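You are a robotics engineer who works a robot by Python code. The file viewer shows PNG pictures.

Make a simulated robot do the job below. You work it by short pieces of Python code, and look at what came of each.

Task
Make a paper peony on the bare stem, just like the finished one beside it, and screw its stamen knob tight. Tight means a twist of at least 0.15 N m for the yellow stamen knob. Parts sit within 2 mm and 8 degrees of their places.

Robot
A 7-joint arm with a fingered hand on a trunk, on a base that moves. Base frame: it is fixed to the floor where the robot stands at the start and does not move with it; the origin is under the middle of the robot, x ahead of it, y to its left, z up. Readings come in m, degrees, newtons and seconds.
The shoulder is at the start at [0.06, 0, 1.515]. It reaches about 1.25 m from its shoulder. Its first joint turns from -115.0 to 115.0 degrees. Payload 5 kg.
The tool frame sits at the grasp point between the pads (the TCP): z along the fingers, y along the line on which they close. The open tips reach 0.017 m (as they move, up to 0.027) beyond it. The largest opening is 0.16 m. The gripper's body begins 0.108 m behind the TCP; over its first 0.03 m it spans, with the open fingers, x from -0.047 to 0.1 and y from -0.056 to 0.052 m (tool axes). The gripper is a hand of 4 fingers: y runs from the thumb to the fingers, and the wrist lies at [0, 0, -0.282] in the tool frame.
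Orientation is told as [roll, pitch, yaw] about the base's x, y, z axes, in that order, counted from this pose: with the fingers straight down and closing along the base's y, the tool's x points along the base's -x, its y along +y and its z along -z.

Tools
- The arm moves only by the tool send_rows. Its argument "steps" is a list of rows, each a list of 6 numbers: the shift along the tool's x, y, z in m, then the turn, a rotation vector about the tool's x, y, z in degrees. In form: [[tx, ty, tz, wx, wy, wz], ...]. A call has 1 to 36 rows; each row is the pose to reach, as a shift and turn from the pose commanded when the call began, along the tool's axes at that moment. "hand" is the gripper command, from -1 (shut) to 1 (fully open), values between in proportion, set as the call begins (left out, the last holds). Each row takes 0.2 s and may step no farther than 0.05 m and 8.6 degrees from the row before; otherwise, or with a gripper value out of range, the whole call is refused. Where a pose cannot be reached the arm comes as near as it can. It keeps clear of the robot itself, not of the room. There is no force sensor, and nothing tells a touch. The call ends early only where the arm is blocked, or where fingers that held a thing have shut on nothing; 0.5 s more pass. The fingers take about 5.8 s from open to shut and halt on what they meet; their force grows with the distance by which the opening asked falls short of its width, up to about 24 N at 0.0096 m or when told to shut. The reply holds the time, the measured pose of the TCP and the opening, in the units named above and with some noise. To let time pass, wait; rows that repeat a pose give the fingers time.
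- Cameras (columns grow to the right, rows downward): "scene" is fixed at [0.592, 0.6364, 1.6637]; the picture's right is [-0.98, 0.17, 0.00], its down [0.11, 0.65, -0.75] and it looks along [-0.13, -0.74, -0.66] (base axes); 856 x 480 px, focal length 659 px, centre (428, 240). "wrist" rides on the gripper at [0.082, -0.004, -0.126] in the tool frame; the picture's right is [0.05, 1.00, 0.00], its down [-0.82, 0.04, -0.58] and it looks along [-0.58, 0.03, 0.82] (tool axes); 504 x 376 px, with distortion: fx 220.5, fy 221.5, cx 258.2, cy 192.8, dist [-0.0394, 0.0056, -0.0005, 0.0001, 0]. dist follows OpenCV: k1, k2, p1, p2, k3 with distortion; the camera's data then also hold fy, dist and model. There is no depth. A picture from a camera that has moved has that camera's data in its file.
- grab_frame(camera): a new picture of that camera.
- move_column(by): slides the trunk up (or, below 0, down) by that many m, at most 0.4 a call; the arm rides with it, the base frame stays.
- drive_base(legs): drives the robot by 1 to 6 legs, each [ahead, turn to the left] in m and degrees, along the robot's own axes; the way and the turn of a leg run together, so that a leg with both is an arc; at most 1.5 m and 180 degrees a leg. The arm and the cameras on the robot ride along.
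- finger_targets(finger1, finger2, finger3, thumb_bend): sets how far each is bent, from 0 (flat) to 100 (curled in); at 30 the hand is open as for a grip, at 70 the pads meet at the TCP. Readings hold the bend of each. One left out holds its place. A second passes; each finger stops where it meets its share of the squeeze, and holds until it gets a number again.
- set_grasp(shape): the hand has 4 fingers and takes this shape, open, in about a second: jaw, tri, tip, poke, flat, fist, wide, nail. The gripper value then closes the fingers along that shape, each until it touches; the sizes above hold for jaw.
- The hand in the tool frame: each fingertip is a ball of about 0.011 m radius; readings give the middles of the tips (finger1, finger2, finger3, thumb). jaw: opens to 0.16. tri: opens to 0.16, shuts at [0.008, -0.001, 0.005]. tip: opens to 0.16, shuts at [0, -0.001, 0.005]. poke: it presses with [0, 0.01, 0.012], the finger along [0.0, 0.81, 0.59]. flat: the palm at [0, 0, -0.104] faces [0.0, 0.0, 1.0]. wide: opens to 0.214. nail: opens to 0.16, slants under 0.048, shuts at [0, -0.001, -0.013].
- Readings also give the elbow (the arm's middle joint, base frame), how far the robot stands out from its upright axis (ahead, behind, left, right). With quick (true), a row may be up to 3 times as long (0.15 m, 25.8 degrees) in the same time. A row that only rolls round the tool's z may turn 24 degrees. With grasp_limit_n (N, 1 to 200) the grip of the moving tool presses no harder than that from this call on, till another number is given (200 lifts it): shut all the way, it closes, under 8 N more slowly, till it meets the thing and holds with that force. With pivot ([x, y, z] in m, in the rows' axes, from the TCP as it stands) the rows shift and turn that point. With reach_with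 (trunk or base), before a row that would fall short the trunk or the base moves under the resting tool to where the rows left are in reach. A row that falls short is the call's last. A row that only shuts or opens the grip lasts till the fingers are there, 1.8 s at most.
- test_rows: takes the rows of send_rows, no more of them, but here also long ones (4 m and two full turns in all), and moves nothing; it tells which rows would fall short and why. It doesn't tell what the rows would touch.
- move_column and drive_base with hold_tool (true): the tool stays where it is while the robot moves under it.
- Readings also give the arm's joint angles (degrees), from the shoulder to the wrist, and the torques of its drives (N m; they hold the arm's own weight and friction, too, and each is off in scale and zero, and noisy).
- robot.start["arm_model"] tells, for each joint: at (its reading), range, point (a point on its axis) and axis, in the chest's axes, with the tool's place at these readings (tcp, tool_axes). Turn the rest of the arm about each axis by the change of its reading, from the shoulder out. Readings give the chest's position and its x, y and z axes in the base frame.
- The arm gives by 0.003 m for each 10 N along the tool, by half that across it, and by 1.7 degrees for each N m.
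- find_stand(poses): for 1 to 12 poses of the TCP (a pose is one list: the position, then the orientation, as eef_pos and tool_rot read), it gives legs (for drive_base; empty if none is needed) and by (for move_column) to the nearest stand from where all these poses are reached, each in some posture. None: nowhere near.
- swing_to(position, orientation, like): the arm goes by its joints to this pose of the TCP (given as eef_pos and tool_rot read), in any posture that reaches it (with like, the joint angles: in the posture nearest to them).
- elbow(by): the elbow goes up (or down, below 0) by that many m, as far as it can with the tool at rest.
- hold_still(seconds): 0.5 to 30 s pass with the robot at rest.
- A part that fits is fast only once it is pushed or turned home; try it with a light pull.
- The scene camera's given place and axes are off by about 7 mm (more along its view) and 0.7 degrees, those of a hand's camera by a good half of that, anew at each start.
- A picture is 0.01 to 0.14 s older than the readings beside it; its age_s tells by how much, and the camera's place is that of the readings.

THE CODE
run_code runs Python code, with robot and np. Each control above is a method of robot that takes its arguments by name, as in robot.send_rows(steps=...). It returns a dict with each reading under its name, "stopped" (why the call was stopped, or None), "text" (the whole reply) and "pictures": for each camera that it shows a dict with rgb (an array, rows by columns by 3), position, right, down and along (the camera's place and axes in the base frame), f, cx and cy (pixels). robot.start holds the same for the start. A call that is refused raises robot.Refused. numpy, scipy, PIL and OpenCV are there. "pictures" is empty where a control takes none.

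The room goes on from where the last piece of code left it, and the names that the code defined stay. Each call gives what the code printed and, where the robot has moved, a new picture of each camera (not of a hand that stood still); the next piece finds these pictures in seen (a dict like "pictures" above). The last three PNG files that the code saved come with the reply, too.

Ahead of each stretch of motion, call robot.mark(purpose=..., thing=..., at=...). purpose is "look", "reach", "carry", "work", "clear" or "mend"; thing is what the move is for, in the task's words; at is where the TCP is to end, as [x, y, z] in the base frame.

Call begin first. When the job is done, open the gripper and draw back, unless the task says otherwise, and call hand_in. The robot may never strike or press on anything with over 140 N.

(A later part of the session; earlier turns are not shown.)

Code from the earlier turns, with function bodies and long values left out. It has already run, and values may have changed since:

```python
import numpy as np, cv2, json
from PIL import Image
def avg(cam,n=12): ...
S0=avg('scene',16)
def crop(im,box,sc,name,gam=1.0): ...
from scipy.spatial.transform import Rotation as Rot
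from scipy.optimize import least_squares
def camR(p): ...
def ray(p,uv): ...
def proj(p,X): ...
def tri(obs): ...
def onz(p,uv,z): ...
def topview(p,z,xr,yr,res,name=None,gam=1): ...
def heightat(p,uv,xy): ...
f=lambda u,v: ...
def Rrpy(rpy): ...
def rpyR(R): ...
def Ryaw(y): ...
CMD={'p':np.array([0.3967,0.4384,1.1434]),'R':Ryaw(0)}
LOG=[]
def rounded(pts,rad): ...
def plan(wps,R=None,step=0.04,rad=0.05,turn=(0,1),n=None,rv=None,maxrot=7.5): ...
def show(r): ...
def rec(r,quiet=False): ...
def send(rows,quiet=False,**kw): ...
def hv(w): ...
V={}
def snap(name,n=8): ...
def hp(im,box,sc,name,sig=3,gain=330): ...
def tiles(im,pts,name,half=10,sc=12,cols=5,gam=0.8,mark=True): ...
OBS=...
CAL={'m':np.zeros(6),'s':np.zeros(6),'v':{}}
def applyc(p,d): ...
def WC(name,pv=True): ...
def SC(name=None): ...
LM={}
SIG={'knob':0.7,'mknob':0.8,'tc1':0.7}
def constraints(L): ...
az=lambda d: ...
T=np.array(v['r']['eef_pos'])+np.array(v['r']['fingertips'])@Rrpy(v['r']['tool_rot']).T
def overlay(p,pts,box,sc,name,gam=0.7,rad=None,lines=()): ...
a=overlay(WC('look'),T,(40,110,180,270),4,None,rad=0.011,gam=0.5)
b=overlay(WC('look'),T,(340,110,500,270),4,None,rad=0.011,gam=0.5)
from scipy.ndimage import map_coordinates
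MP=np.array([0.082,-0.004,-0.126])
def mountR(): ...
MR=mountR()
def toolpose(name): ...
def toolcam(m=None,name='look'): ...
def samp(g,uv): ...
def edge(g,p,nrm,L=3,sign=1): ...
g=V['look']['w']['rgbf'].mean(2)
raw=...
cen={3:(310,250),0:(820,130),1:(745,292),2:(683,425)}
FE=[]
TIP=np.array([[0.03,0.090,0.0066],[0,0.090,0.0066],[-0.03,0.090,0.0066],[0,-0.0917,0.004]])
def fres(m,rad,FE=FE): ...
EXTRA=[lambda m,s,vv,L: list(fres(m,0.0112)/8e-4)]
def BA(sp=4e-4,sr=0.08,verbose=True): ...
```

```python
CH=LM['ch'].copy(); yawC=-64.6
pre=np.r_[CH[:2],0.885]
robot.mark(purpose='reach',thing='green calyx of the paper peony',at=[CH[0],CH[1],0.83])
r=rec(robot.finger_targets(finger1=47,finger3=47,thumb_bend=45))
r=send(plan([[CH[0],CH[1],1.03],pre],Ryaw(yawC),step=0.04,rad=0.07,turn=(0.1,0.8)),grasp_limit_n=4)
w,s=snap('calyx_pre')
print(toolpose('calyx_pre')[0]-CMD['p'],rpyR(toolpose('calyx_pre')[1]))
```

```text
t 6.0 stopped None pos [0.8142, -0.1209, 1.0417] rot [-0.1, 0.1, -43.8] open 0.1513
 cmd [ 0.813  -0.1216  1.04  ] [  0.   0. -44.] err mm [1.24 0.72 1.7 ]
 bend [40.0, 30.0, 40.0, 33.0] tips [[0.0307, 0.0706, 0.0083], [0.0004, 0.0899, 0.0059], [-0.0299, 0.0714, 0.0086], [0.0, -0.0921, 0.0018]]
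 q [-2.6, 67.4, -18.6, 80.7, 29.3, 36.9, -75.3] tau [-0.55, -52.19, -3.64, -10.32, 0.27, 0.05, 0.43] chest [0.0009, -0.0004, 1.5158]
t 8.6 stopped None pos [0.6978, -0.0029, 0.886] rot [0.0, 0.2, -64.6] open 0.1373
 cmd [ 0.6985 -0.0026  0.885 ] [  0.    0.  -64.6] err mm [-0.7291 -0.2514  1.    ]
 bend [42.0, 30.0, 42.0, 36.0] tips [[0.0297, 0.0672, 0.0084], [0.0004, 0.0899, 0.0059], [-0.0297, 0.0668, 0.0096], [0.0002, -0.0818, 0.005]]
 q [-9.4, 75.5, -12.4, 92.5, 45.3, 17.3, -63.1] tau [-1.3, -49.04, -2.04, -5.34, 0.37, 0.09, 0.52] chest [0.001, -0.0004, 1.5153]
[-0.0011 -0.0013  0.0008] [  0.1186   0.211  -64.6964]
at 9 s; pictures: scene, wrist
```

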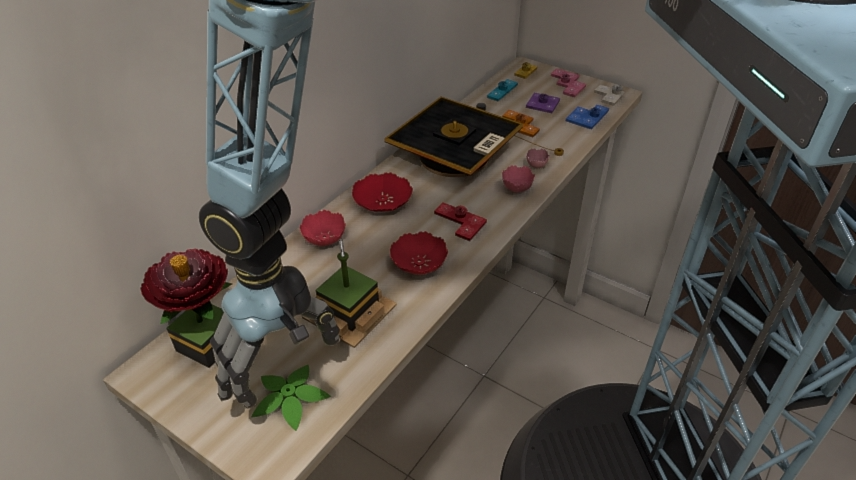

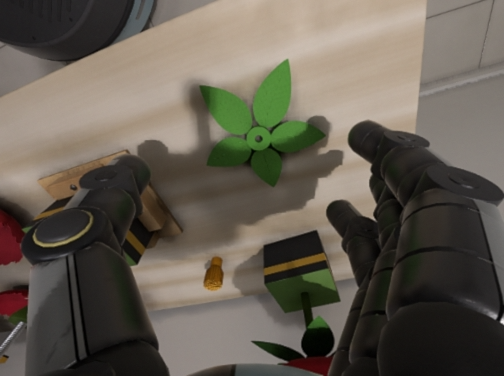

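```python
print(LOG[-2]['r']['text']); print(LOG[-1]['r']['text'])
print(robot.test_rows(steps=[[0,0,0,0,0,0]]))
def pred(name,ks): 
    c=WC(name); return {k:tuple(proj(c,LM[k])[0].round(1)) for k in ks}
p=pred('calyx_pre',['c0','c1','c2','c3','c4','ch','PL','PR','s2','pin','knob','m2','m0']); print(p)
tiles(w['rgbf'],p,'a.png')
crop(w['rgbf'],(185,50,345,200),7,'b.png',0.7)
```

```text
t: 6.0
eef_pos: [0.8142, -0.1209, 1.0417]
tool_rot: [-0.1, 0.1, -43.8]
opening: 0.1513
shape: fingers
bend: [40.0, 30.0, 40.0, 33.0]
fingertips: [[0.0307, 0.0706, 0.0083], [0.0004, 0.0899, 0.0059], [-0.0299, 0.0714, 0.0086], [0.0, -0.0921, 0.0018]]
joint angles: [-2.6, 67.4, -18.6, 80.7, 29.3, 36.9, -75.3]
joint torques: [-0.55, -52.19, -3.64, -10.32, 0.27, 0.05, 0.43]
elbow: [0.5379, 0.0085, 1.6706]
trunk travel left (down, up): [-0.87, 0.12]
robot x, y, heading: [0.0009, -0.003, -0.0]
stands out: [0.907, 0.31, 0.35, 0.35]
chest position: [0.0009, -0.0004, 1.5158]
chest axes: [[1.0, 0.0, -0.0001], [0.0, 1.0, 0.0], [0.0001, 0.0, 1.0]]
t: 8.6
eef_pos: [0.6978, -0.0029, 0.886]
tool_rot: [0.0, 0.2, -64.6]
opening: 0.1373
shape: fingers
bend: [42.0, 30.0, 42.0, 36.0]
fingertips: [[0.0297, 0.0672, 0.0084], [0.0004, 0.0899, 0.0059], [-0.0297, 0.0668, 0.0096], [0.0002, -0.0818, 0.005]]
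joint angles: [-9.4, 75.5, -12.4, 92.5, 45.3, 17.3, -63.1]
joint torques: [-1.3, -49.04, -2.04, -5.34, 0.37, 0.09, 0.52]
elbow: [0.5496, 0.0675, 1.5981]
joints allow a turn about the tool's z of: [250.0, -200.0]
trunk travel left (down, up): [-0.87, 0.12]
robot x, y, heading: [0.0009, -0.003, -0.0]
stands out: [0.797, 0.31, 0.35, 0.35]
chest position: [0.001, -0.0004, 1.5153]
chest axes: [[1.0, 0.0, -0.0001], [0.0, 1.0, 0.0002], [0.0001, -0.0002, 1.0]]
{'stopped': None, 'text': 'every row is in reach\nfingertips at the last pose, as now bent (base frame): [[0.747, 0.053, 0.877], [0.78, 0.036, 0.88], [0.772, -0.001, 0.877], [0.625, -0.038, 0.881]]', 'every row is in reach': '', 'fingertips at the last pose, as now bent (base frame)': [[0.747, 0.053, 0.877], [0.78, 0.036, 0.88], [0.772, -0.001, 0.877], [0.625, -0.038, 0.881]], 'pictures': {}}
{'c0': (np.float64(274.0), np.float64(189.4)), 'c1': (np.float64(207.0), np.float64(167.7)), 'c2': (np.float64(200.0), np.float64(89.0)), 'c3': (np.float64(288.0), np.float64(62.2)), 'c4': (np.float64(326.1), np.float64(138.5)), 'ch': (np.float64(259.1), np.float64(141.9)), 'PL': (np.float64(182.5), np.float64(234.8)), 'PR': (np.float64(37.5), np.float64(183.2)), 's2': (np.float64(74.6), np.float64(190.2)), 'pin': (np.float64(-23.5), np.float64(384.2)), 'knob': (np.float64(213.2), np.float64(288.1)), 'm2': (np.float64(251.5), np.float64(343.9)), 'm0': (np.float64(318.9), np.float64(319.0))}
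at 9 s; pictures: scene, wrist, a.png, b.png
```

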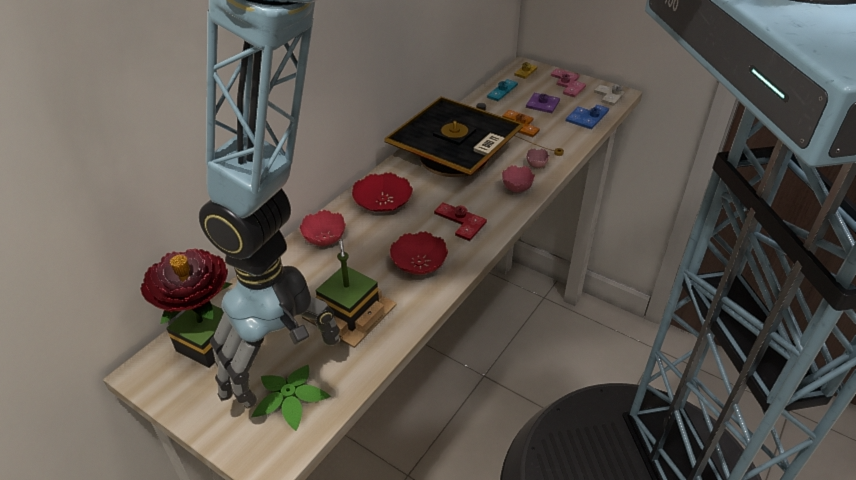

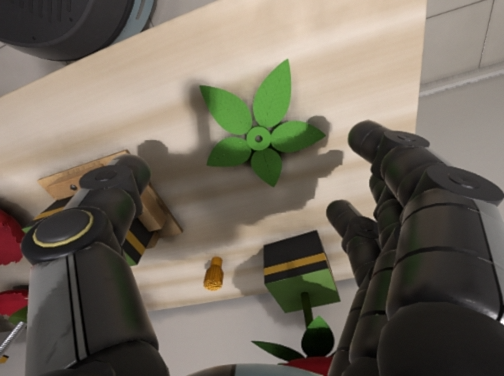

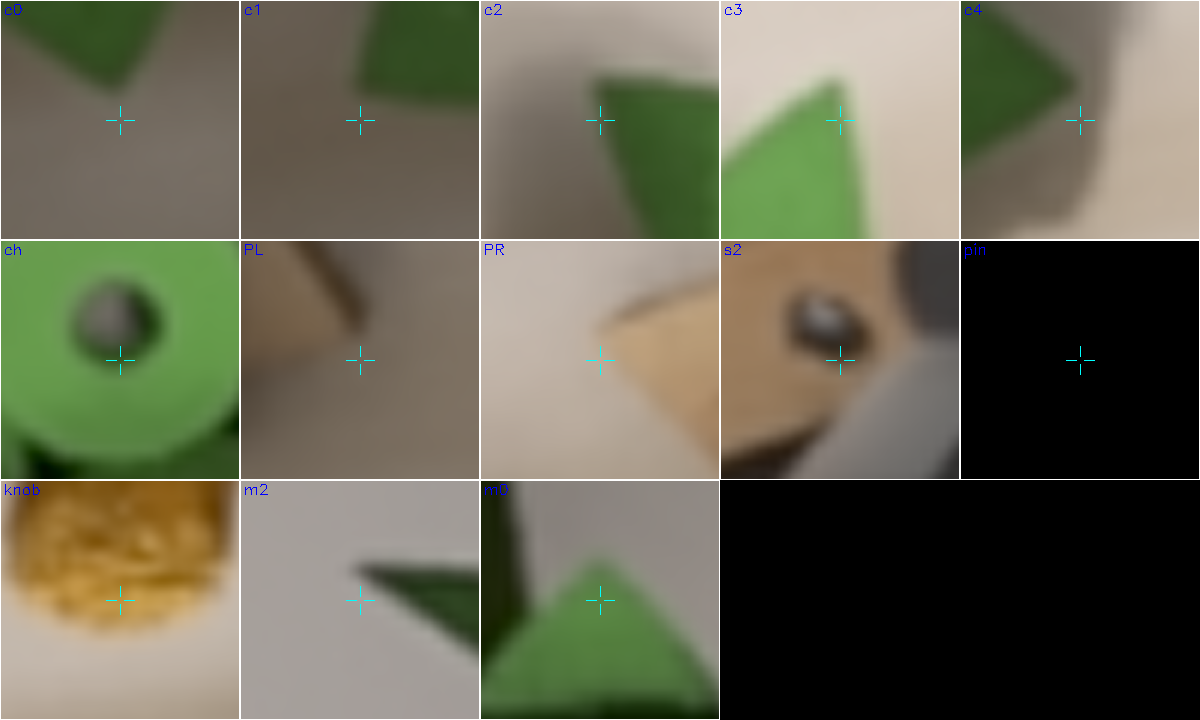

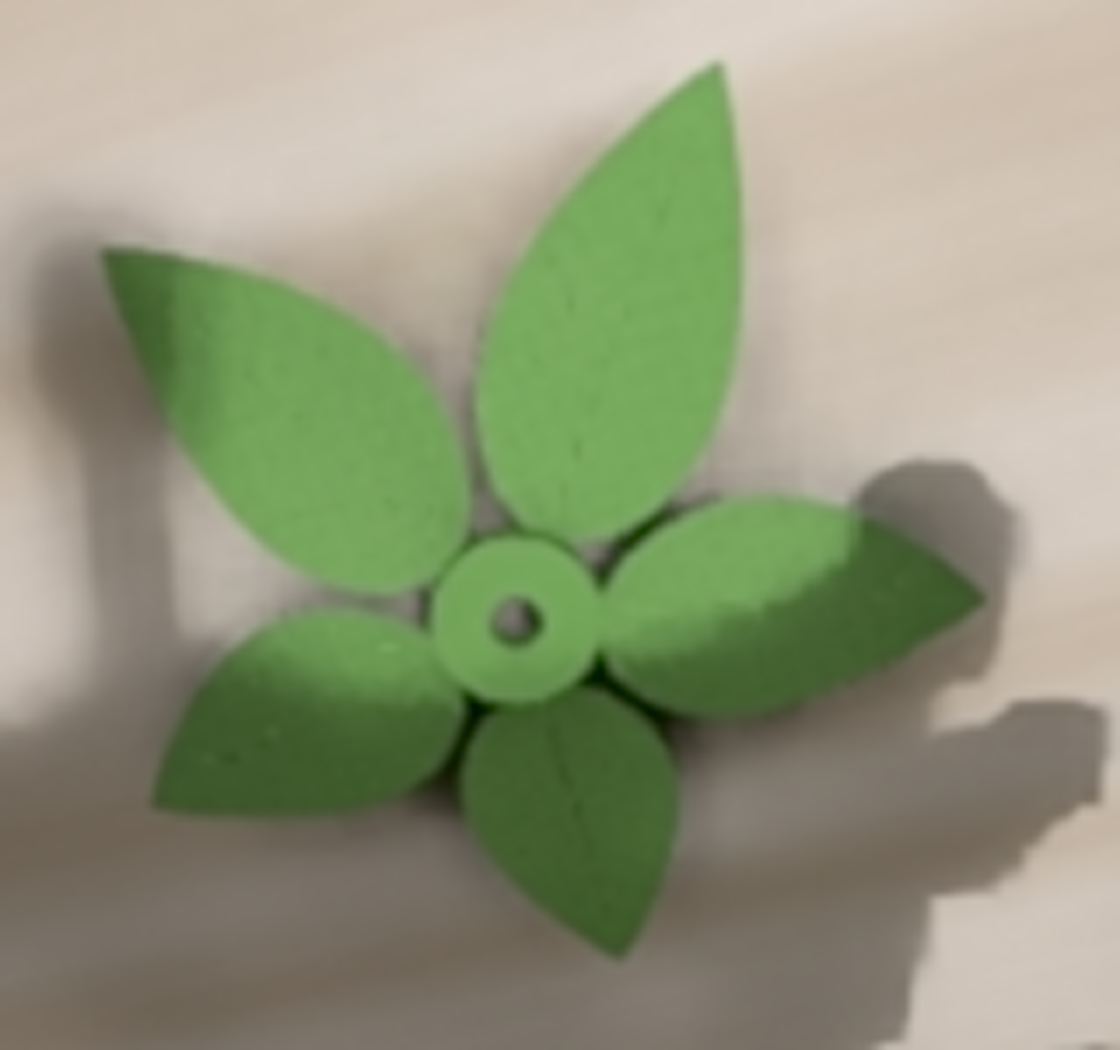

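```python
def fromtiles(p,clicks,half=10,sc=12,cols=5):
    n=2*half*sc; out={}
    for i,k in enumerate(p):
        if k in clicks:
            cx,cy=(i%cols+.5)*n,(i//cols+.5)*n; out[k]=(p[k][0]+(clicks[k][0]-cx)/sc,p[k][1]+(clicks[k][1]-cy)/sc)
    return out
OBS['calyx_pre']=fromtiles(p,{'c0':(118,101),'c1':(351,94),'c2':(588,73),'c3':(843,72),'c4':(1082,86),'ch':(117,324),'PL':(358,335),'PR':(594,330),'s2':(830,325),'knob':(118,588),'m2':(346,566),'m0':(600,552)})
BA(sp=6e-4,sr=0.12)
```

```text
scene rms 0.18 {}
start rms 0.27 {}
look rms 0.16 {}
calyx_pre rms 0.14 {}
mount [1.0118 0.1842 7.641 ] [-0.1527 -0.09   -0.0278] sd [0.5679 0.5451 0.6786] [0.1565 0.1351 0.1318]
scene [  8.1196  -1.9189 -11.022 ] [-0.2636 -0.1274  0.3657]
start [ 0.0503 -0.0911  0.0019] [-0.0097  0.0155  0.0409]
look [ 0.0686 -0.2984 -0.033 ] [0.0363 0.0003 0.0585]
calyx_pre [0.1221 0.4363 0.089 ] [-0.0462 -0.002  -0.0537]
PL [ 0.6729 -0.1633  0.8047] [0.9 1.1 1.4]
PN [ 0.5879 -0.0794  0.8047] [1.  0.9 1.4]
PR [ 0.5041 -0.1645  0.8047] [1.2 1.2 1.4]
TL [ 0.6418 -0.164   0.8641] [1.  1.1 1.5]
TN [ 0.5884 -0.1107  0.8641] [1.  1.1 1.5]
TR [ 0.5351 -0.1641  0.8642] [1.1 1.2 1.5]
c0 [ 0.7429 -0.049   0.8003] [0.9 0.8 1.4]
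c1 [ 0.666  -0.0589  0.8003] [0.8 0.9 1.4]
c2 [0.6328 0.0111 0.8004] [0.8 0.8 1.4]
c3 [0.6892 0.0642 0.8003] [0.8 0.8 1.4]
c4 [0.757  0.0271 0.8003] [0.9 0.8 1.4]
ch [ 0.6976 -0.0011  0.8175] [0.8 0.8 1.5]
knob [ 0.7356 -0.1975  0.843 ] [1.1 1.7 1.9]
mknob [ 0.8322 -0.1327  0.9953] [1.4 1.4 2. ]
Ch [ 0.6213 -0.3702  0.8049] [1.5 3.  3. ]
tc1 [ 0.9962 -0.0888  0.7983] [2.1 1.8 2.8]
pin [ 0.5886 -0.164   0.9695] [1.  1.1 1.5]
s1 [ 0.6216 -0.1308  0.8258] [1.  1.3 1.4]
s2 [ 0.555  -0.131   0.8258] [1.  1.2 1.4]
m0 [ 0.7961 -0.0777  0.9162] [0.9 0.8 1. ]
m1 [ 0.873  -0.0836  0.9162] [1.2 1.3 1.2]
m2 [ 0.7695 -0.1511  0.9161] [1.  1.3 1.1]
PF [ 0.5891 -0.2483  0.8047] [1.1 1.4 1.4]
TF [ 0.5885 -0.2174  0.8642] [1.1 1.2 1.5]
at 9 s; pictures: none, as the robot has not moved
```

```python
from scipy.interpolate import PchipInterpolator as PC
from scipy.ndimage import distance_transform_edt as edt
def sdf(maskf,box,sc=4):
    x0,y0,x1,y1=box; m=cv2.resize(maskf[y0:y1,x0:x1],None,fx=sc,fy=sc,interpolation=cv2.INTER_CUBIC)>0
    d=(edt(~m)-edt(m))/sc
    return lambda uv: map_coordinates(d,[(uv[:,1]-y0)*sc-.5,(uv[:,0]-x0)*sc-.5],order=1,mode='nearest')
def green(p): a=p['rgbf']; return (a[...,1]-0.5*(a[...,0]+a[...,2]))/(a[...,1]+5)-0.2
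cw,cs=WC('calyx_pre'),SC()
dw,ds=sdf(green(cw),(180,40,350,200)),sdf(green(cs),(240,355,340,440))
rk=np.array([.02,.028,.036,.045,.055,.066])
def leafpts(x,rs=np.linspace(.024,.062,14)):
    wd=PC(rk,np.r_[x[:5],0])(rs); h=PC([.02,.036,.05,.066],np.r_[x[5:8],0])(rs); out=[]
    for i in range(5):
        for sg in (1,-1): out.append(Rot.from_euler('z',25.4+72*i,degrees=True).apply(np.c_[rs,sg*wd,h])+[LM['ch'][0],LM['ch'][1],LM['c0'][2]])
    return out
sol=least_squares(lambda x:(lambda P:np.r_[dw(proj(cw,P)),ds(proj(cs,P))])(np.vstack(leafpts(x))),[.011,.014,.013,.011,.006,.012,.009,.005],x_scale=1e-3,diff_step=1e-2,loss='soft_l1',f_scale=.3)
print(sol.x*1e3,np.sqrt((sol.fun**2).mean())); LEAF=sol.x
overlay(cw,[],(185,50,345,200),6,'a.png',lines=leafpts(LEAF))
print('hub dia',np.linalg.norm(onz(cw,(185+431/7,50+620/7),.8175)-onz(cw,(185+602/7,50+620/7),.8175)),'hole',np.linalg.norm(onz(cw,(185+491/7,50+620/7),.8175)-onz(cw,(185+544/7,50+620/7),.8175)))
P=np.vstack(leafpts(LEAF,np.linspace(.02,.066,100))); Pt=(P-[*LM['ch'][:2],LM['c0'][2]])@Ryaw(yawC)
for hb in [0.011,0.0125,0.014]:
  for x,sg in [(0,-1),(0.03,1),(0,1)]:
    for y in np.arange(.09,0,-.0002):
        b=np.array([x,sg*y,-hb]); d=np.linalg.norm(Pt-b,axis=1)
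        if d.min()<.011: print(hb,x,round(sg*y,4),Pt[d.argmin()],(Pt[d.argmin()]-b)/.011); break
```

```text
[14.044  15.7877 15.0498 12.4237  7.5359 11.7774  6.8614  3.5386] 0.4466485707694102
hub dia 0.0218499759805075 hole 0.006771572713144337
0.011 0 -0.0436 [-0.0069 -0.0358 -0.0077] [-0.628   0.7106  0.3015]
0.011 0.03 0.0356 [ 0.0303  0.0256 -0.0067] [ 0.0286 -0.9133  0.3937]
0.011 0 0.067 [ 0.0007  0.0651 -0.0002] [ 0.0659 -0.1754  0.982 ]
0.0125 0 -0.0428 [ 0.0063 -0.0351 -0.0079] [0.5706 0.7006 0.4138]
0.0125 0.03 0.0348 [ 0.0298  0.0255 -0.0068] [-0.0137 -0.847   0.519 ]
0.014 0 -0.0418 [-0.0057 -0.0344 -0.0082] [-0.5144  0.6732  0.5256]
0.014 0.03 0.0336 [ 0.0294  0.0254 -0.0069] [-0.0558 -0.7453  0.644 ]
at 9 s; pictures: a.png
```

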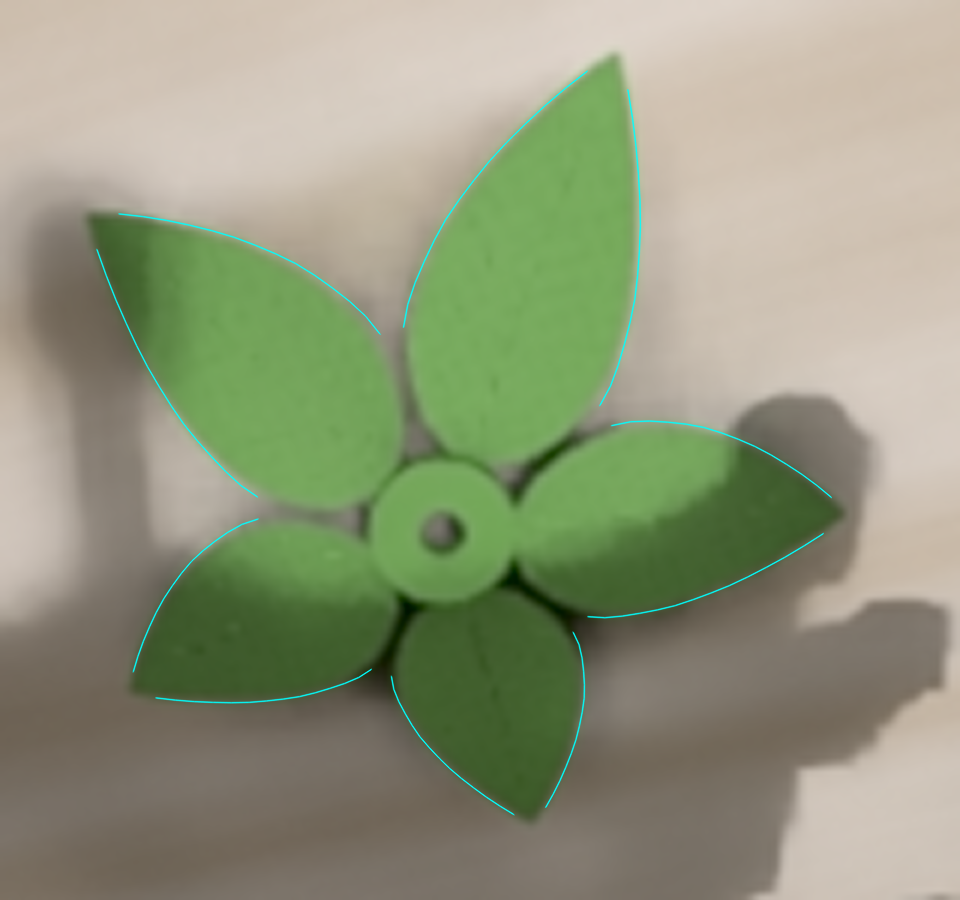

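```python
tp,tR=toolpose('calyx_pre'); off=tp-CMD['p']; print(off,rpyR(tR))
r=rec(robot.finger_targets(finger1=52,finger3=52,thumb_bend=49))
tgt=np.r_[LM['ch'][:2],0.831]-off
r=send(plan([tgt],step=0.012))
w,s=snap('calyx_low')
print(toolpose('calyx_low')[0]-CMD['p'],rpyR(toolpose('calyx_low')[1]))
p=pred('calyx_low',['c0','c1','c2','c3','c4','ch','PL','PR','s1','s2']); tiles(w['rgbf'],p,'a.png')
```

```text
[-0.0008 -0.0017  0.0011] [  0.0887   0.1632 -64.6537]
t 9.9 stopped None pos [0.698, -0.0025, 0.8864] rot [0.0, 0.2, -64.6] open 0.1215
 cmd [ 0.6985 -0.0026  0.885 ] [  0.    0.  -64.6] err mm [-0.5291  0.1486  1.4   ]
 bend [46.0, 30.0, 46.0, 37.0] tips [[0.0301, 0.0568, 0.01], [0.0004, 0.0899, 0.0059], [-0.0297, 0.0563, 0.0099], [0.0, -0.0762, 0.0067]]
 q [-9.3, 75.4, -12.3, 92.5, 45.3, 17.2, -63.1] tau [-0.78, -48.86, -1.52, -5.2, 0.25, 0.12, 0.43] chest [0.0011, 0.0, 1.5154]
t 11.9 stopped None pos [0.6986, 0.0016, 0.8316] rot [0.0, 0.2, -64.6] open 0.1151
 cmd [0.6984 0.0006 0.8299] [  0.    0.  -64.6] err mm [0.1783 0.9711 1.6509]
 bend [47.0, 30.0, 47.0, 39.0] tips [[0.0299, 0.0556, 0.0096], [0.0004, 0.0899, 0.0059], [-0.0306, 0.0567, 0.0105], [-0.0005, -0.0701, 0.0072]]
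 q [-8.6, 81.3, -11.0, 87.4, 44.9, 15.8, -62.3] tau [-0.78, -50.15, -1.72, -5.18, 0.27, 0.06, 0.43] chest [0.0011, 0.0, 1.5154]
[-0.002  -0.0021  0.0017] [  0.1112   0.2501 -64.6702]
at 12 s; pictures: scene, wrist, a.png
```

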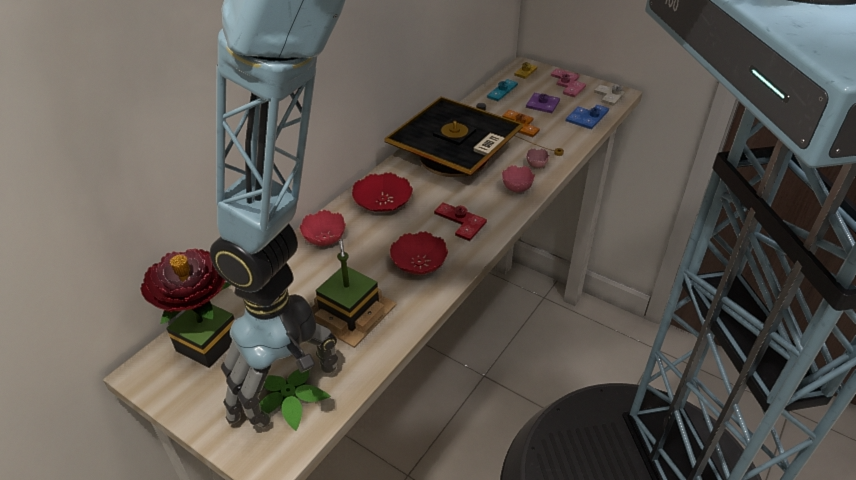

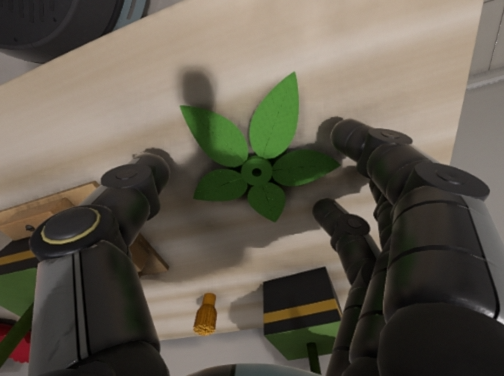

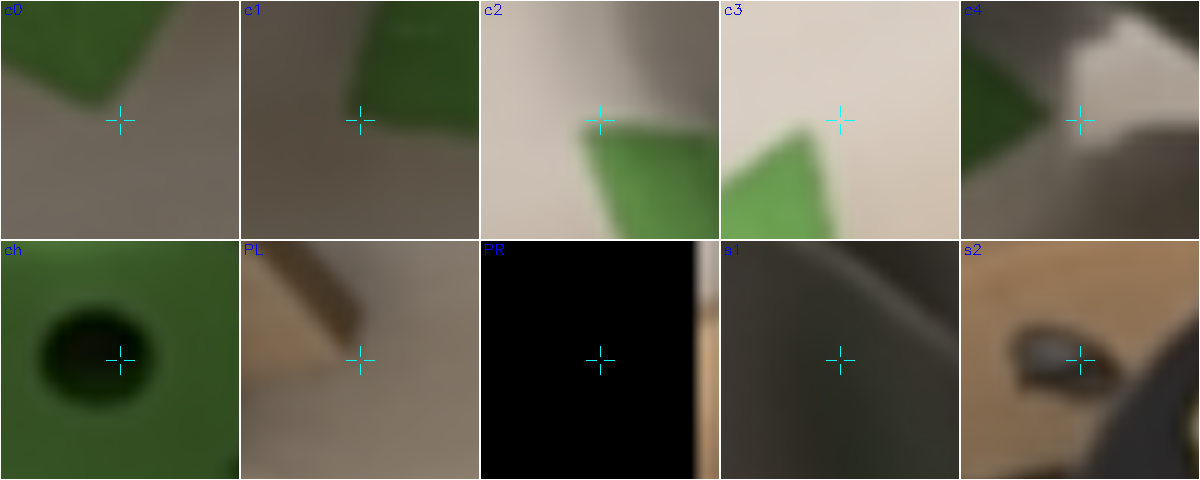

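```python
OBS['calyx_low']=fromtiles(p,{'c0':(100,117),'c1':(342,122),'c2':(576,122),'c3':(809,121),'c4':(1060,115),'ch':(97,358),'PL':(347,363),'s2':(1066,364)})
CAL['g']=np.zeros(3); CAL['v']={}
MR=mountR()
def toolpose(name,g=None,d=None):
    v=V[name]; g=CAL['g'] if g is None else g; d=CAL['v'].get(name,np.zeros(6)) if d is None else d
    return v['cp']+d[:3],Rot.from_rotvec(g+d[3:]).as_matrix()@v['cR']
def WC(name,m=None,g=None,d=None):
    p,R=toolpose(name,g,d); c=toolcam(m,name); q=dict(c); q['position']=p+R@c['position']
    for k in ['right','down','along']: q[k]=R@c[k]
    return q
def BA(sp=4e-4,sr=0.08,verbose=True):
    names=list(LM); views=[v for v in OBS if v!='scene']
    def unpack(x):
        return x[:6],x[6:12],x[12:15],{v:x[15+6*i:21+6*i] for i,v in enumerate(views)},{n:x[15+6*len(views)+3*i:][:3] for i,n in enumerate(names)}
    def res(x,rep=False):
        m,s,g,vv,L=unpack(x); e=[]
        for v,ob in OBS.items():
            cam=applyc(S0,s) if v=='scene' else WC(v,m,g,vv[v])
            ks=list(ob); d=proj(cam,np.array([L[k] for k in ks]))-np.array([ob[k] for k in ks])
            if rep: print(v,'rms %.2f'%np.sqrt((d**2).mean()),{k:np.round(q,1).tolist() for k,q in zip(ks,d) if np.abs(q).max()>0.7})
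            e+=list((d/np.array([SIG.get(k,0.3) for k in ks])[:,None]).ravel())
        e+=list(m[:3]/[0.003,0.003,0.006])+list(m[3:]/np.radians(0.4))+list(s[:3]/[0.006,0.006,0.012])+list(s[3:]/np.radians(0.6))+list((g-np.radians([0,.15,0]))/np.radians([.1,.1,.05]))
        for v in views:
            k=2 if v=='start' else 1; e+=list(vv[v][:3]/sp/k)+list(vv[v][3:]/np.radians(sr)/k)
        for f in EXTRA: e+=f(m,s,vv,L)
        return np.array(e+constraints(L))
    x0=np.concatenate([CAL['m'],CAL['s'],CAL['g']]+[CAL['v'].get(v,np.zeros(6)) for v in views]+[LM[n] for n in names])
    sol=least_squares(res,x0,x_scale=1e-3,loss='soft_l1',f_scale=2,max_nfev=15); m,s,g,vv,L=unpack(sol.x)
    sd=np.sqrt(np.diag(np.linalg.pinv(sol.jac.T@sol.jac))); sm,ss,_,_,sL=unpack(sd)
    CAL.update(m=m,s=s,v=vv,g=g); LM.update(L); res(sol.x,True)
    print('mount',m[:3]*1e3,np.degrees(m[3:]),'sd',sm[:3]*1e3,np.degrees(sm[3:])); print('scene',s[:3]*1e3,np.degrees(s[3:]),'g',np.degrees(g))
    for v in views: print(v,(vv[v][:3]*1e3).round(2),np.degrees(vv[v][3:]).round(2))
    for n in (names if verbose is True else verbose): print(n,L[n],np.round(sL[n]*1e3,1))
BA(verbose=['c0','ch','pin','PL','TL','TR','knob','tc1'])
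tp,tR=toolpose('calyx_low'); print('hole in tool',(LM['ch']-tp)@tR,'tip',(LM['c4']-tp)@tR)
def sphere_outline(cam,X,r):
    d=X-cam['position']; D=np.linalg.norm(d); d=d/D; a=np.cross(d,[0,0.3,1]); a/=np.linalg.norm(a); b=np.cross(d,a); t=np.linspace(0,2*np.pi,40)[:,None]
    return X-d*r*r/D+r*np.sqrt(1-r*r/D/D)*(a*np.cos(t)+b*np.sin(t))
c=WC('calyx_low'); T=tp+np.array(r['fingertips'])@tR.T
overlay(c,[],(110,60,400,250),4,'a.png',gam=.55,lines=[sphere_outline(c,X,.011) for X in T])
c=SC('calyx_low');overlay(c,[],(210,330,350,440),8,'b.png',gam=.7,lines=[sphere_outline(c,X,.011) for X in T])
```

```text
scene rms 0.18 {}
start rms 0.24 {}
look rms 0.15 {}
calyx_pre rms 0.19 {}
calyx_low rms 0.11 {}
mount [0.7166 0.1391 7.5855] [-0.1681 -0.0699  0.0035] sd [0.5827 0.4993 0.6872] [0.1385 0.1459 0.1221]
scene [  9.433    0.3415 -10.4496] [-0.2605 -0.2167  0.3879] g [ 0.0353  0.0713 -0.0115]
start [ 0.12 -0.06  0.13] [-0.05 -0.15  0.  ]
look [0.16 0.14 0.06] [-0.01 -0.    0.03]
calyx_pre [-0.05 -0.18 -0.34] [0.02 0.01 0.  ]
calyx_low [-0.11  0.04  0.23] [ 0.02 -0.02 -0.07]
c0 [ 0.7434 -0.0476  0.7988] [0.6 0.6 0.9]
ch [0.6982 0.0003 0.8158] [0.6 0.6 1. ]
pin [ 0.5892 -0.1616  0.9689] [0.8 1.  1.2]
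PL [ 0.6734 -0.161   0.8043] [0.7 0.8 0.9]
TL [ 0.6423 -0.1616  0.8635] [0.8 0.9 1.1]
TR [ 0.5359 -0.1616  0.8636] [0.9 1.  1.1]
knob [ 0.7359 -0.1954  0.8423] [0.9 1.5 1.6]
tc1 [ 0.9975 -0.0884  0.7959] [1.8 1.6 2.6]
hole in tool [-0.0003 -0.0002  0.0144] tip [-0.0001  0.0654  0.0313]
at 12 s; pictures: a.png, b.png
```

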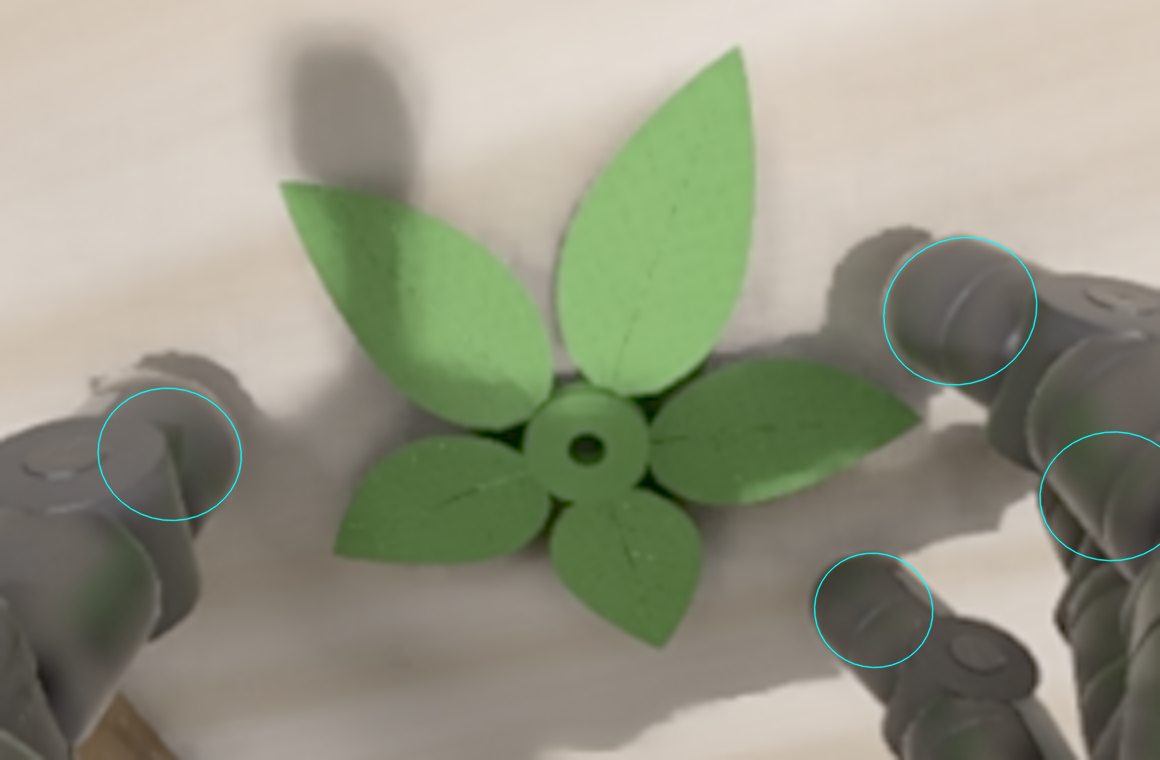

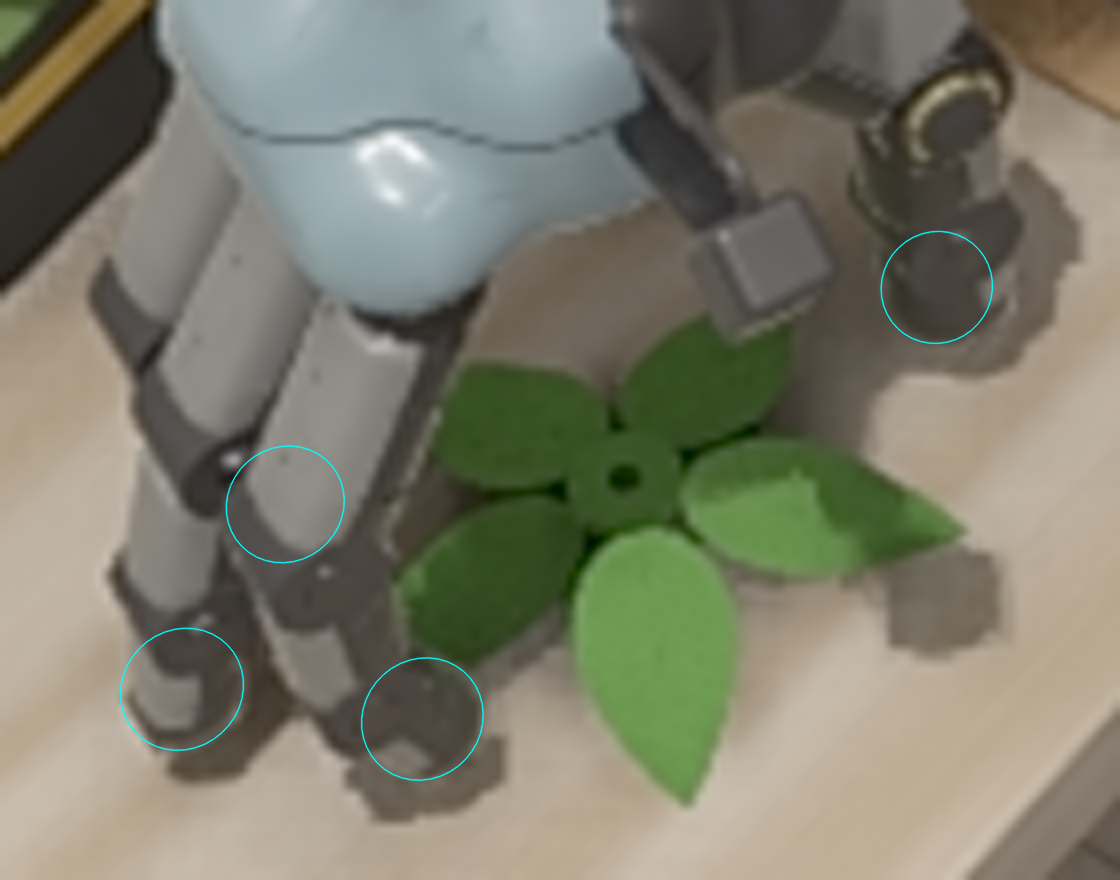

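```python
tgt=CMD['p']+[0,0,-0.0100]
robot.mark(purpose='reach',thing='green calyx of the paper peony',at=tgt.tolist())
r=send(plan([tgt],n=3))
r=rec(robot.finger_targets(finger1=63,finger3=63,thumb_bend=61)); print(r['text'][:400])
w,s=snap('calyx_grip')
crop(w['rgbf'],(110,60,400,270),4,'a.png',.55)
```

```text
t 13.0 stopped None pos [0.6993, 0.001, 0.8218] rot [0.1, 0.1, -64.6] open 0.1129
 cmd [0.6984 0.0006 0.8199] [  0.    0.  -64.6] err mm [0.8783 0.3711 1.8509]
 bend [47.0, 30.0, 47.0, 40.0] tips [[0.0299, 0.0556, 0.0096], [0.0004, 0.0899, 0.0059], [-0.0306, 0.0567, 0.0105], [-0.0007, -0.0675, 0.0066]]
 q [-8.3, 82.4, -10.7, 86.5, 44.8, 15.4, -62.2] tau [-1.14, -48.54, -1.59, -5.25, 0.34, -0.01, 0.54] chest [0.001, -0.0001, 1.5154]
t 14.4 stopped None pos [0.6993, 0.0009, 0.8219] rot [0.0, 0.2, -64.6] open 0.0926
 cmd [0.6984 0.0006 0.8199] [  0.    0.  -64.6] err mm [0.8783 0.2711 1.9509]
 bend [50.0, 30.0, 52.0, 45.0] tips [[0.0297, 0.0498, 0.0095], [0.0004, 0.0899, 0.0059], [-0.0301, 0.0454, 0.0081], [-0.0001, -0.053, 0.0083]]
 q [-8.4, 82.4, -10.8, 86.4, 44.8, 15.7, -62.1] tau [-1.44, -47.82, -1.46, -5.43, 0.19, 0.16, 0.52] chest [0.001, -0.0001, 1.5154]
t: 14.4
eef_pos: [0.6993, 0.0009, 0.8219]
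tool_rot: [0.0, 0.2, -64.6]
opening: 0.0926
shape: fingers
bend: [50.0, 30.0, 52.0, 45.0]
fingertips: [[0.0297, 0.0498, 0.0095], [0.0004, 0.0899, 0.0059], [-0.0301, 0.0454, 0.0081], [-0.0001, -0.053, 0.0083]]
joint angles: [-8.4, 82.4, -10.8, 86.4, 44.8, 15.7, -62.1]
joint torques: [-1.44, -47.82, -1.46, -5.43, 0.19, 0.16, 0.52]
elbow: [0.5549, 0.0644, 1.5
at 14 s; pictures: scene, wrist, a.png
```

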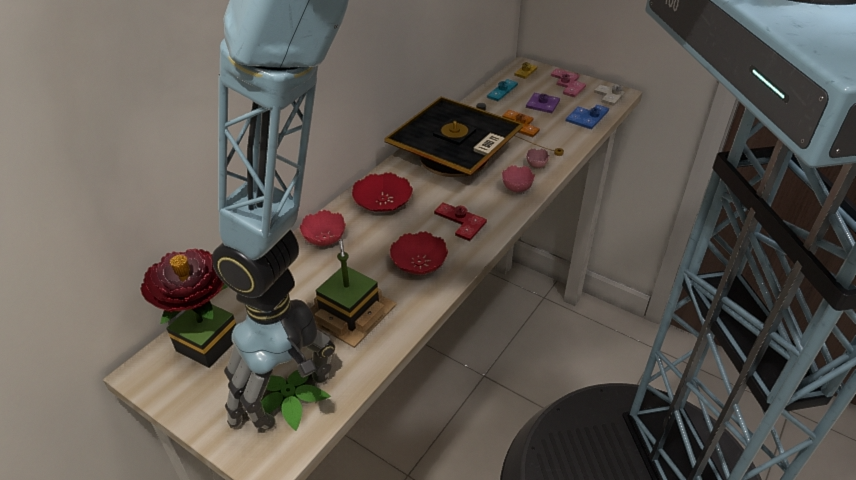

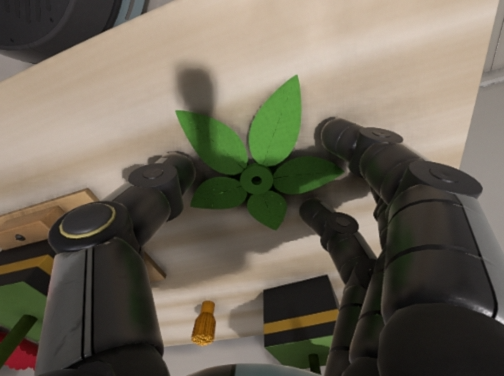

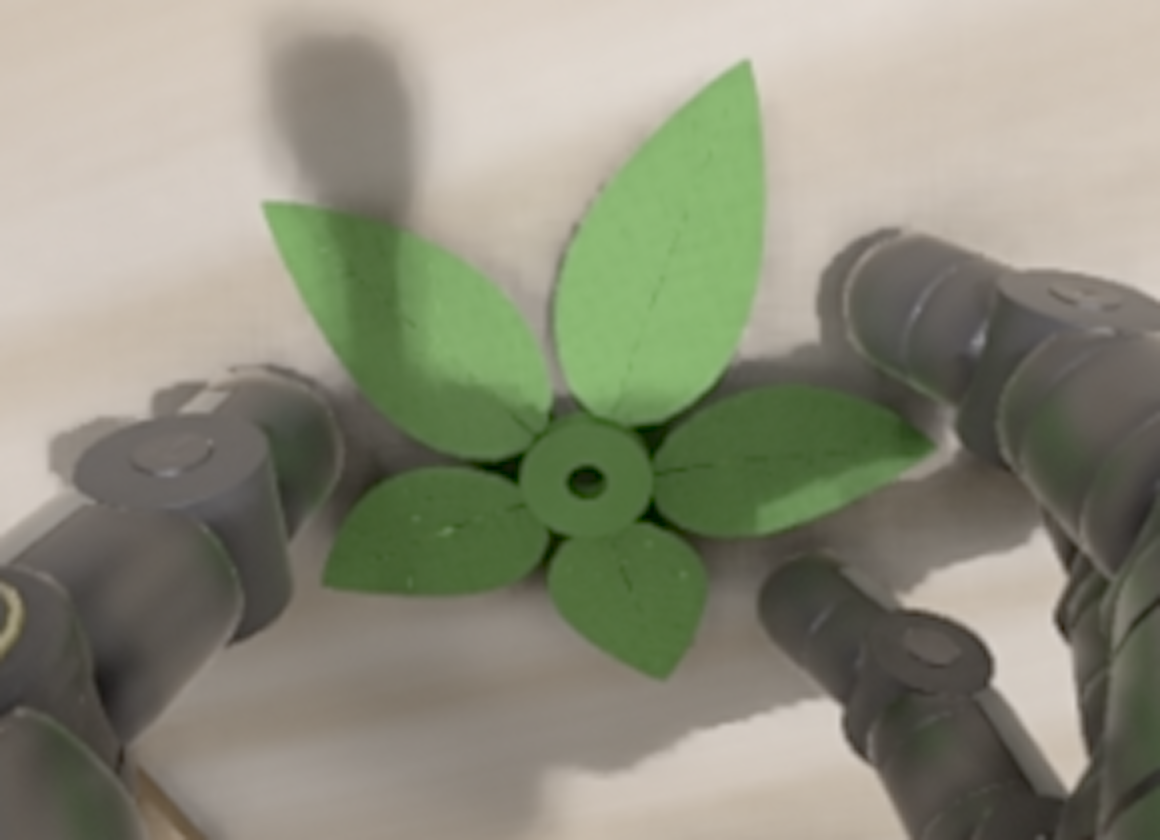

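```python
r=rec(robot.hold_still(seconds=1.5))
w,s=snap('calyx_grip2')
crop(w['rgbf'],(110,60,400,270),4,'a.png',.55)
```

```text
t 15.9 stopped None pos [0.6992, 0.0009, 0.8222] rot [0.0, 0.1, -64.6] open 0.0742
 cmd [0.6984 0.0006 0.8199] [  0.    0.  -64.6] err mm [0.7783 0.2711 2.2509]
 bend [52.0, 30.0, 58.0, 61.0] tips [[0.0309, 0.045, 0.0098], [0.0004, 0.0899, 0.0059], [-0.0305, 0.0343, 0.0095], [0.0, -0.039, 0.0081]]
 q [-8.6, 82.4, -10.9, 86.4, 44.7, 15.7, -62.0] tau [-1.06, -48.31, -1.3, -4.95, 0.33, 0.05, 0.5] chest [0.0009, -0.0001, 1.5154]
at 16 s; pictures: scene, wrist, a.png
```

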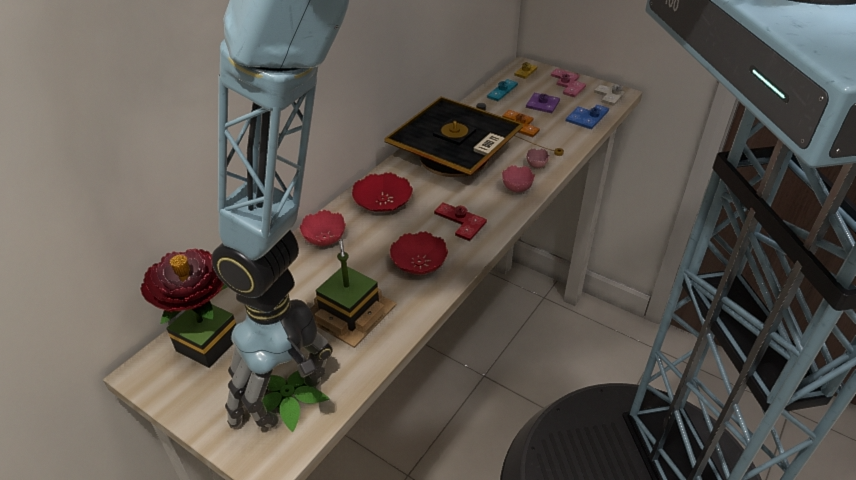

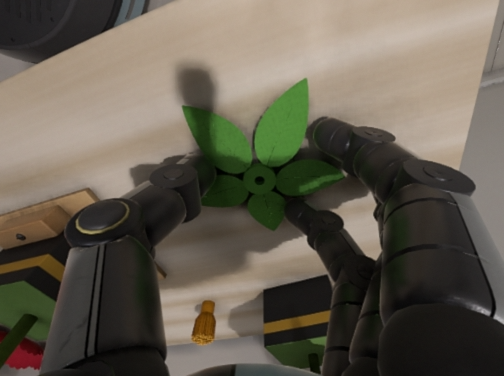

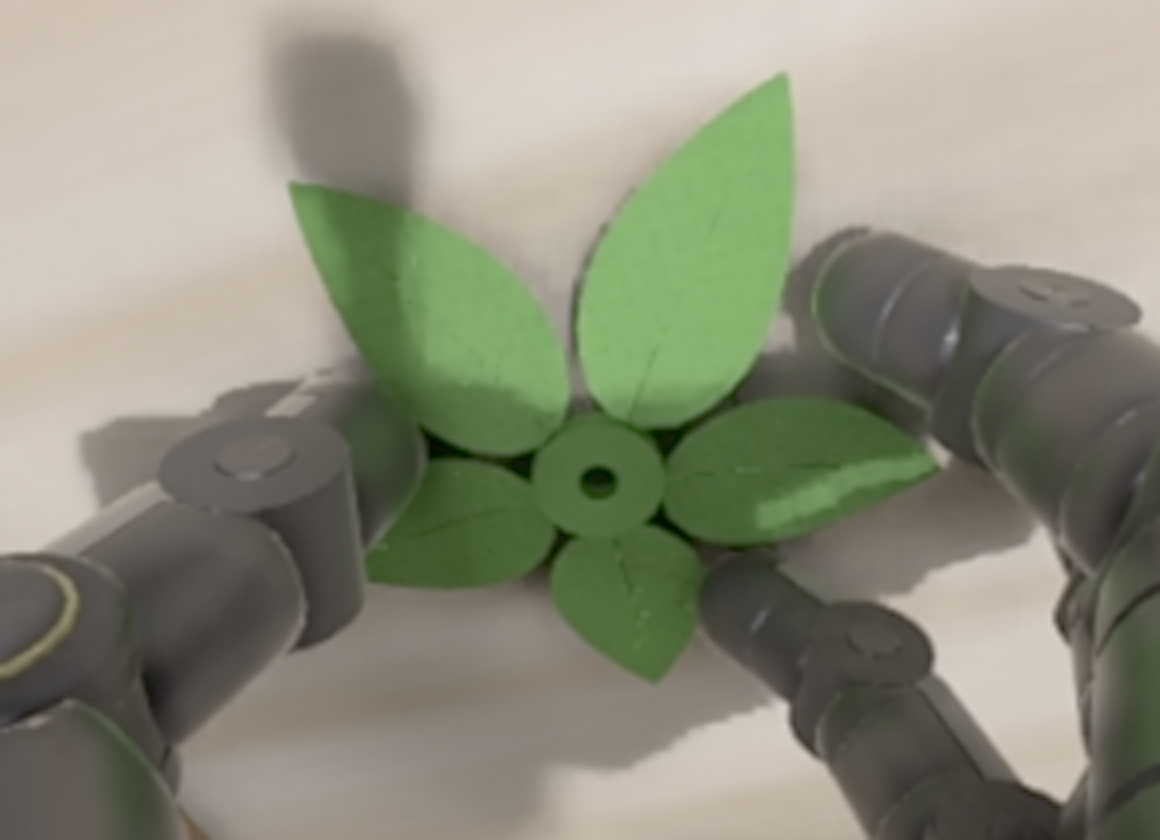

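```python
r=send([[0,0,-0.0007,0,0,0]]*5)
w,s=snap('calyx_grip3')
crop(w['rgbf'],(110,60,400,270),4,'a.png',.55)
```

```text
t 17.0 stopped None pos [0.698, 0.0007, 0.8229] rot [0.1, 0.1, -64.6] open 0.0702
 cmd [0.6984 0.0006 0.8206] [  0.    0.  -64.6] err mm [-0.4217  0.0711  2.2509]
 bend [53.0, 30.0, 57.0, 61.0] tips [[0.0297, 0.0428, 0.0103], [0.0004, 0.0899, 0.0059], [-0.0291, 0.0352, 0.0087], [-0.0001, -0.0365, 0.0073]]
 q [-8.4, 82.3, -10.8, 86.5, 44.8, 15.5, -62.1] tau [-1.71, -48.84, -1.16, -5.81, 0.19, 0.07, 0.46] chest [0.001, -0.0001, 1.5154]
at 17 s; pictures: scene, wrist, a.png
```

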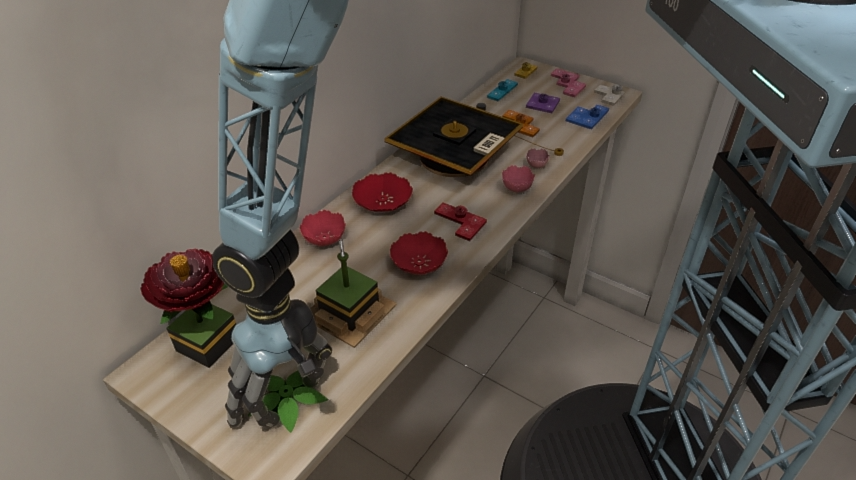

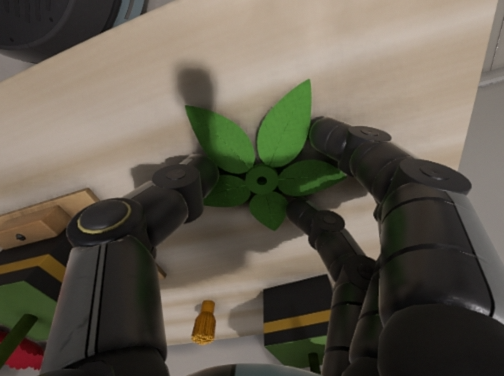

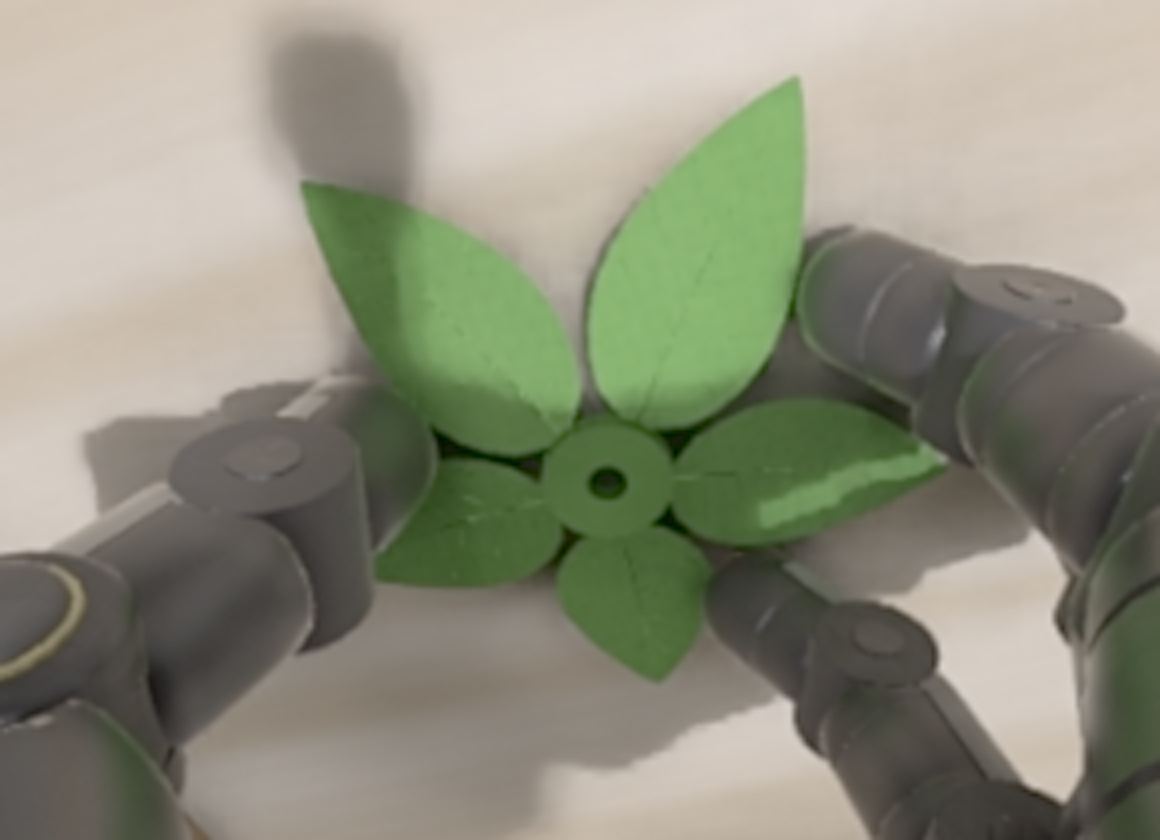

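```python
r=rec(robot.finger_targets(finger1=66,finger3=66,thumb_bend=65))
w,s=snap('calyx_grip4')
crop(w['rgbf'],(110,60,400,270),4,'a.png',.55)
robot.mark(purpose='carry',thing='green calyx of the paper peony',at=[0.589,-0.162,0.94])
r=send(plan([CMD['p']+[0,0,0.03]],step=0.009))
w,s=snap('calyx_lift')
crop(w['rgbf'],(110,60,400,270),4,'b.png',.55)
```

```text
t 17.9 stopped None pos [0.698, 0.0008, 0.8232] rot [0.1, 0.2, -64.7] open 0.0657
 cmd [0.6984 0.0006 0.8206] [  0.    0.  -64.6] err mm [-0.4217  0.1711  2.5509]
 bend [55.0, 30.0, 57.0, 62.0] tips [[0.0302, 0.0394, 0.0103], [0.0004, 0.0899, 0.0059], [-0.0299, 0.0344, 0.0098], [-0.0005, -0.036, 0.0077]]
 q [-8.4, 82.3, -10.8, 86.6, 44.8, 15.5, -62.1] tau [-1.22, -48.47, -1.27, -4.88, 0.3, -0.02, 0.47] chest [0.0009, -0.0001, 1.5154]
t 19.3 stopped None pos [0.6991, 0.0019, 0.8513] rot [0.2, 0.2, -64.6] open 0.0577
 cmd [0.6984 0.0006 0.8506] [  0.    0.  -64.6] err mm [0.6783 1.2711 0.6509]
 bend [56.0, 30.0, 58.0, 64.0] tips [[0.0302, 0.0371, 0.01], [0.0004, 0.0899, 0.0059], [-0.0303, 0.0316, 0.0094], [-0.0006, -0.029, 0.0057]]
 q [-8.6, 79.1, -11.0, 89.4, 44.0, 16.0, -61.8] tau [-1.46, -49.26, -1.84, -6.16, 0.16, 0.19, 0.51] chest [0.001, 0.0001, 1.5154]
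at 19 s; pictures: scene, wrist, a.png, b.png
```

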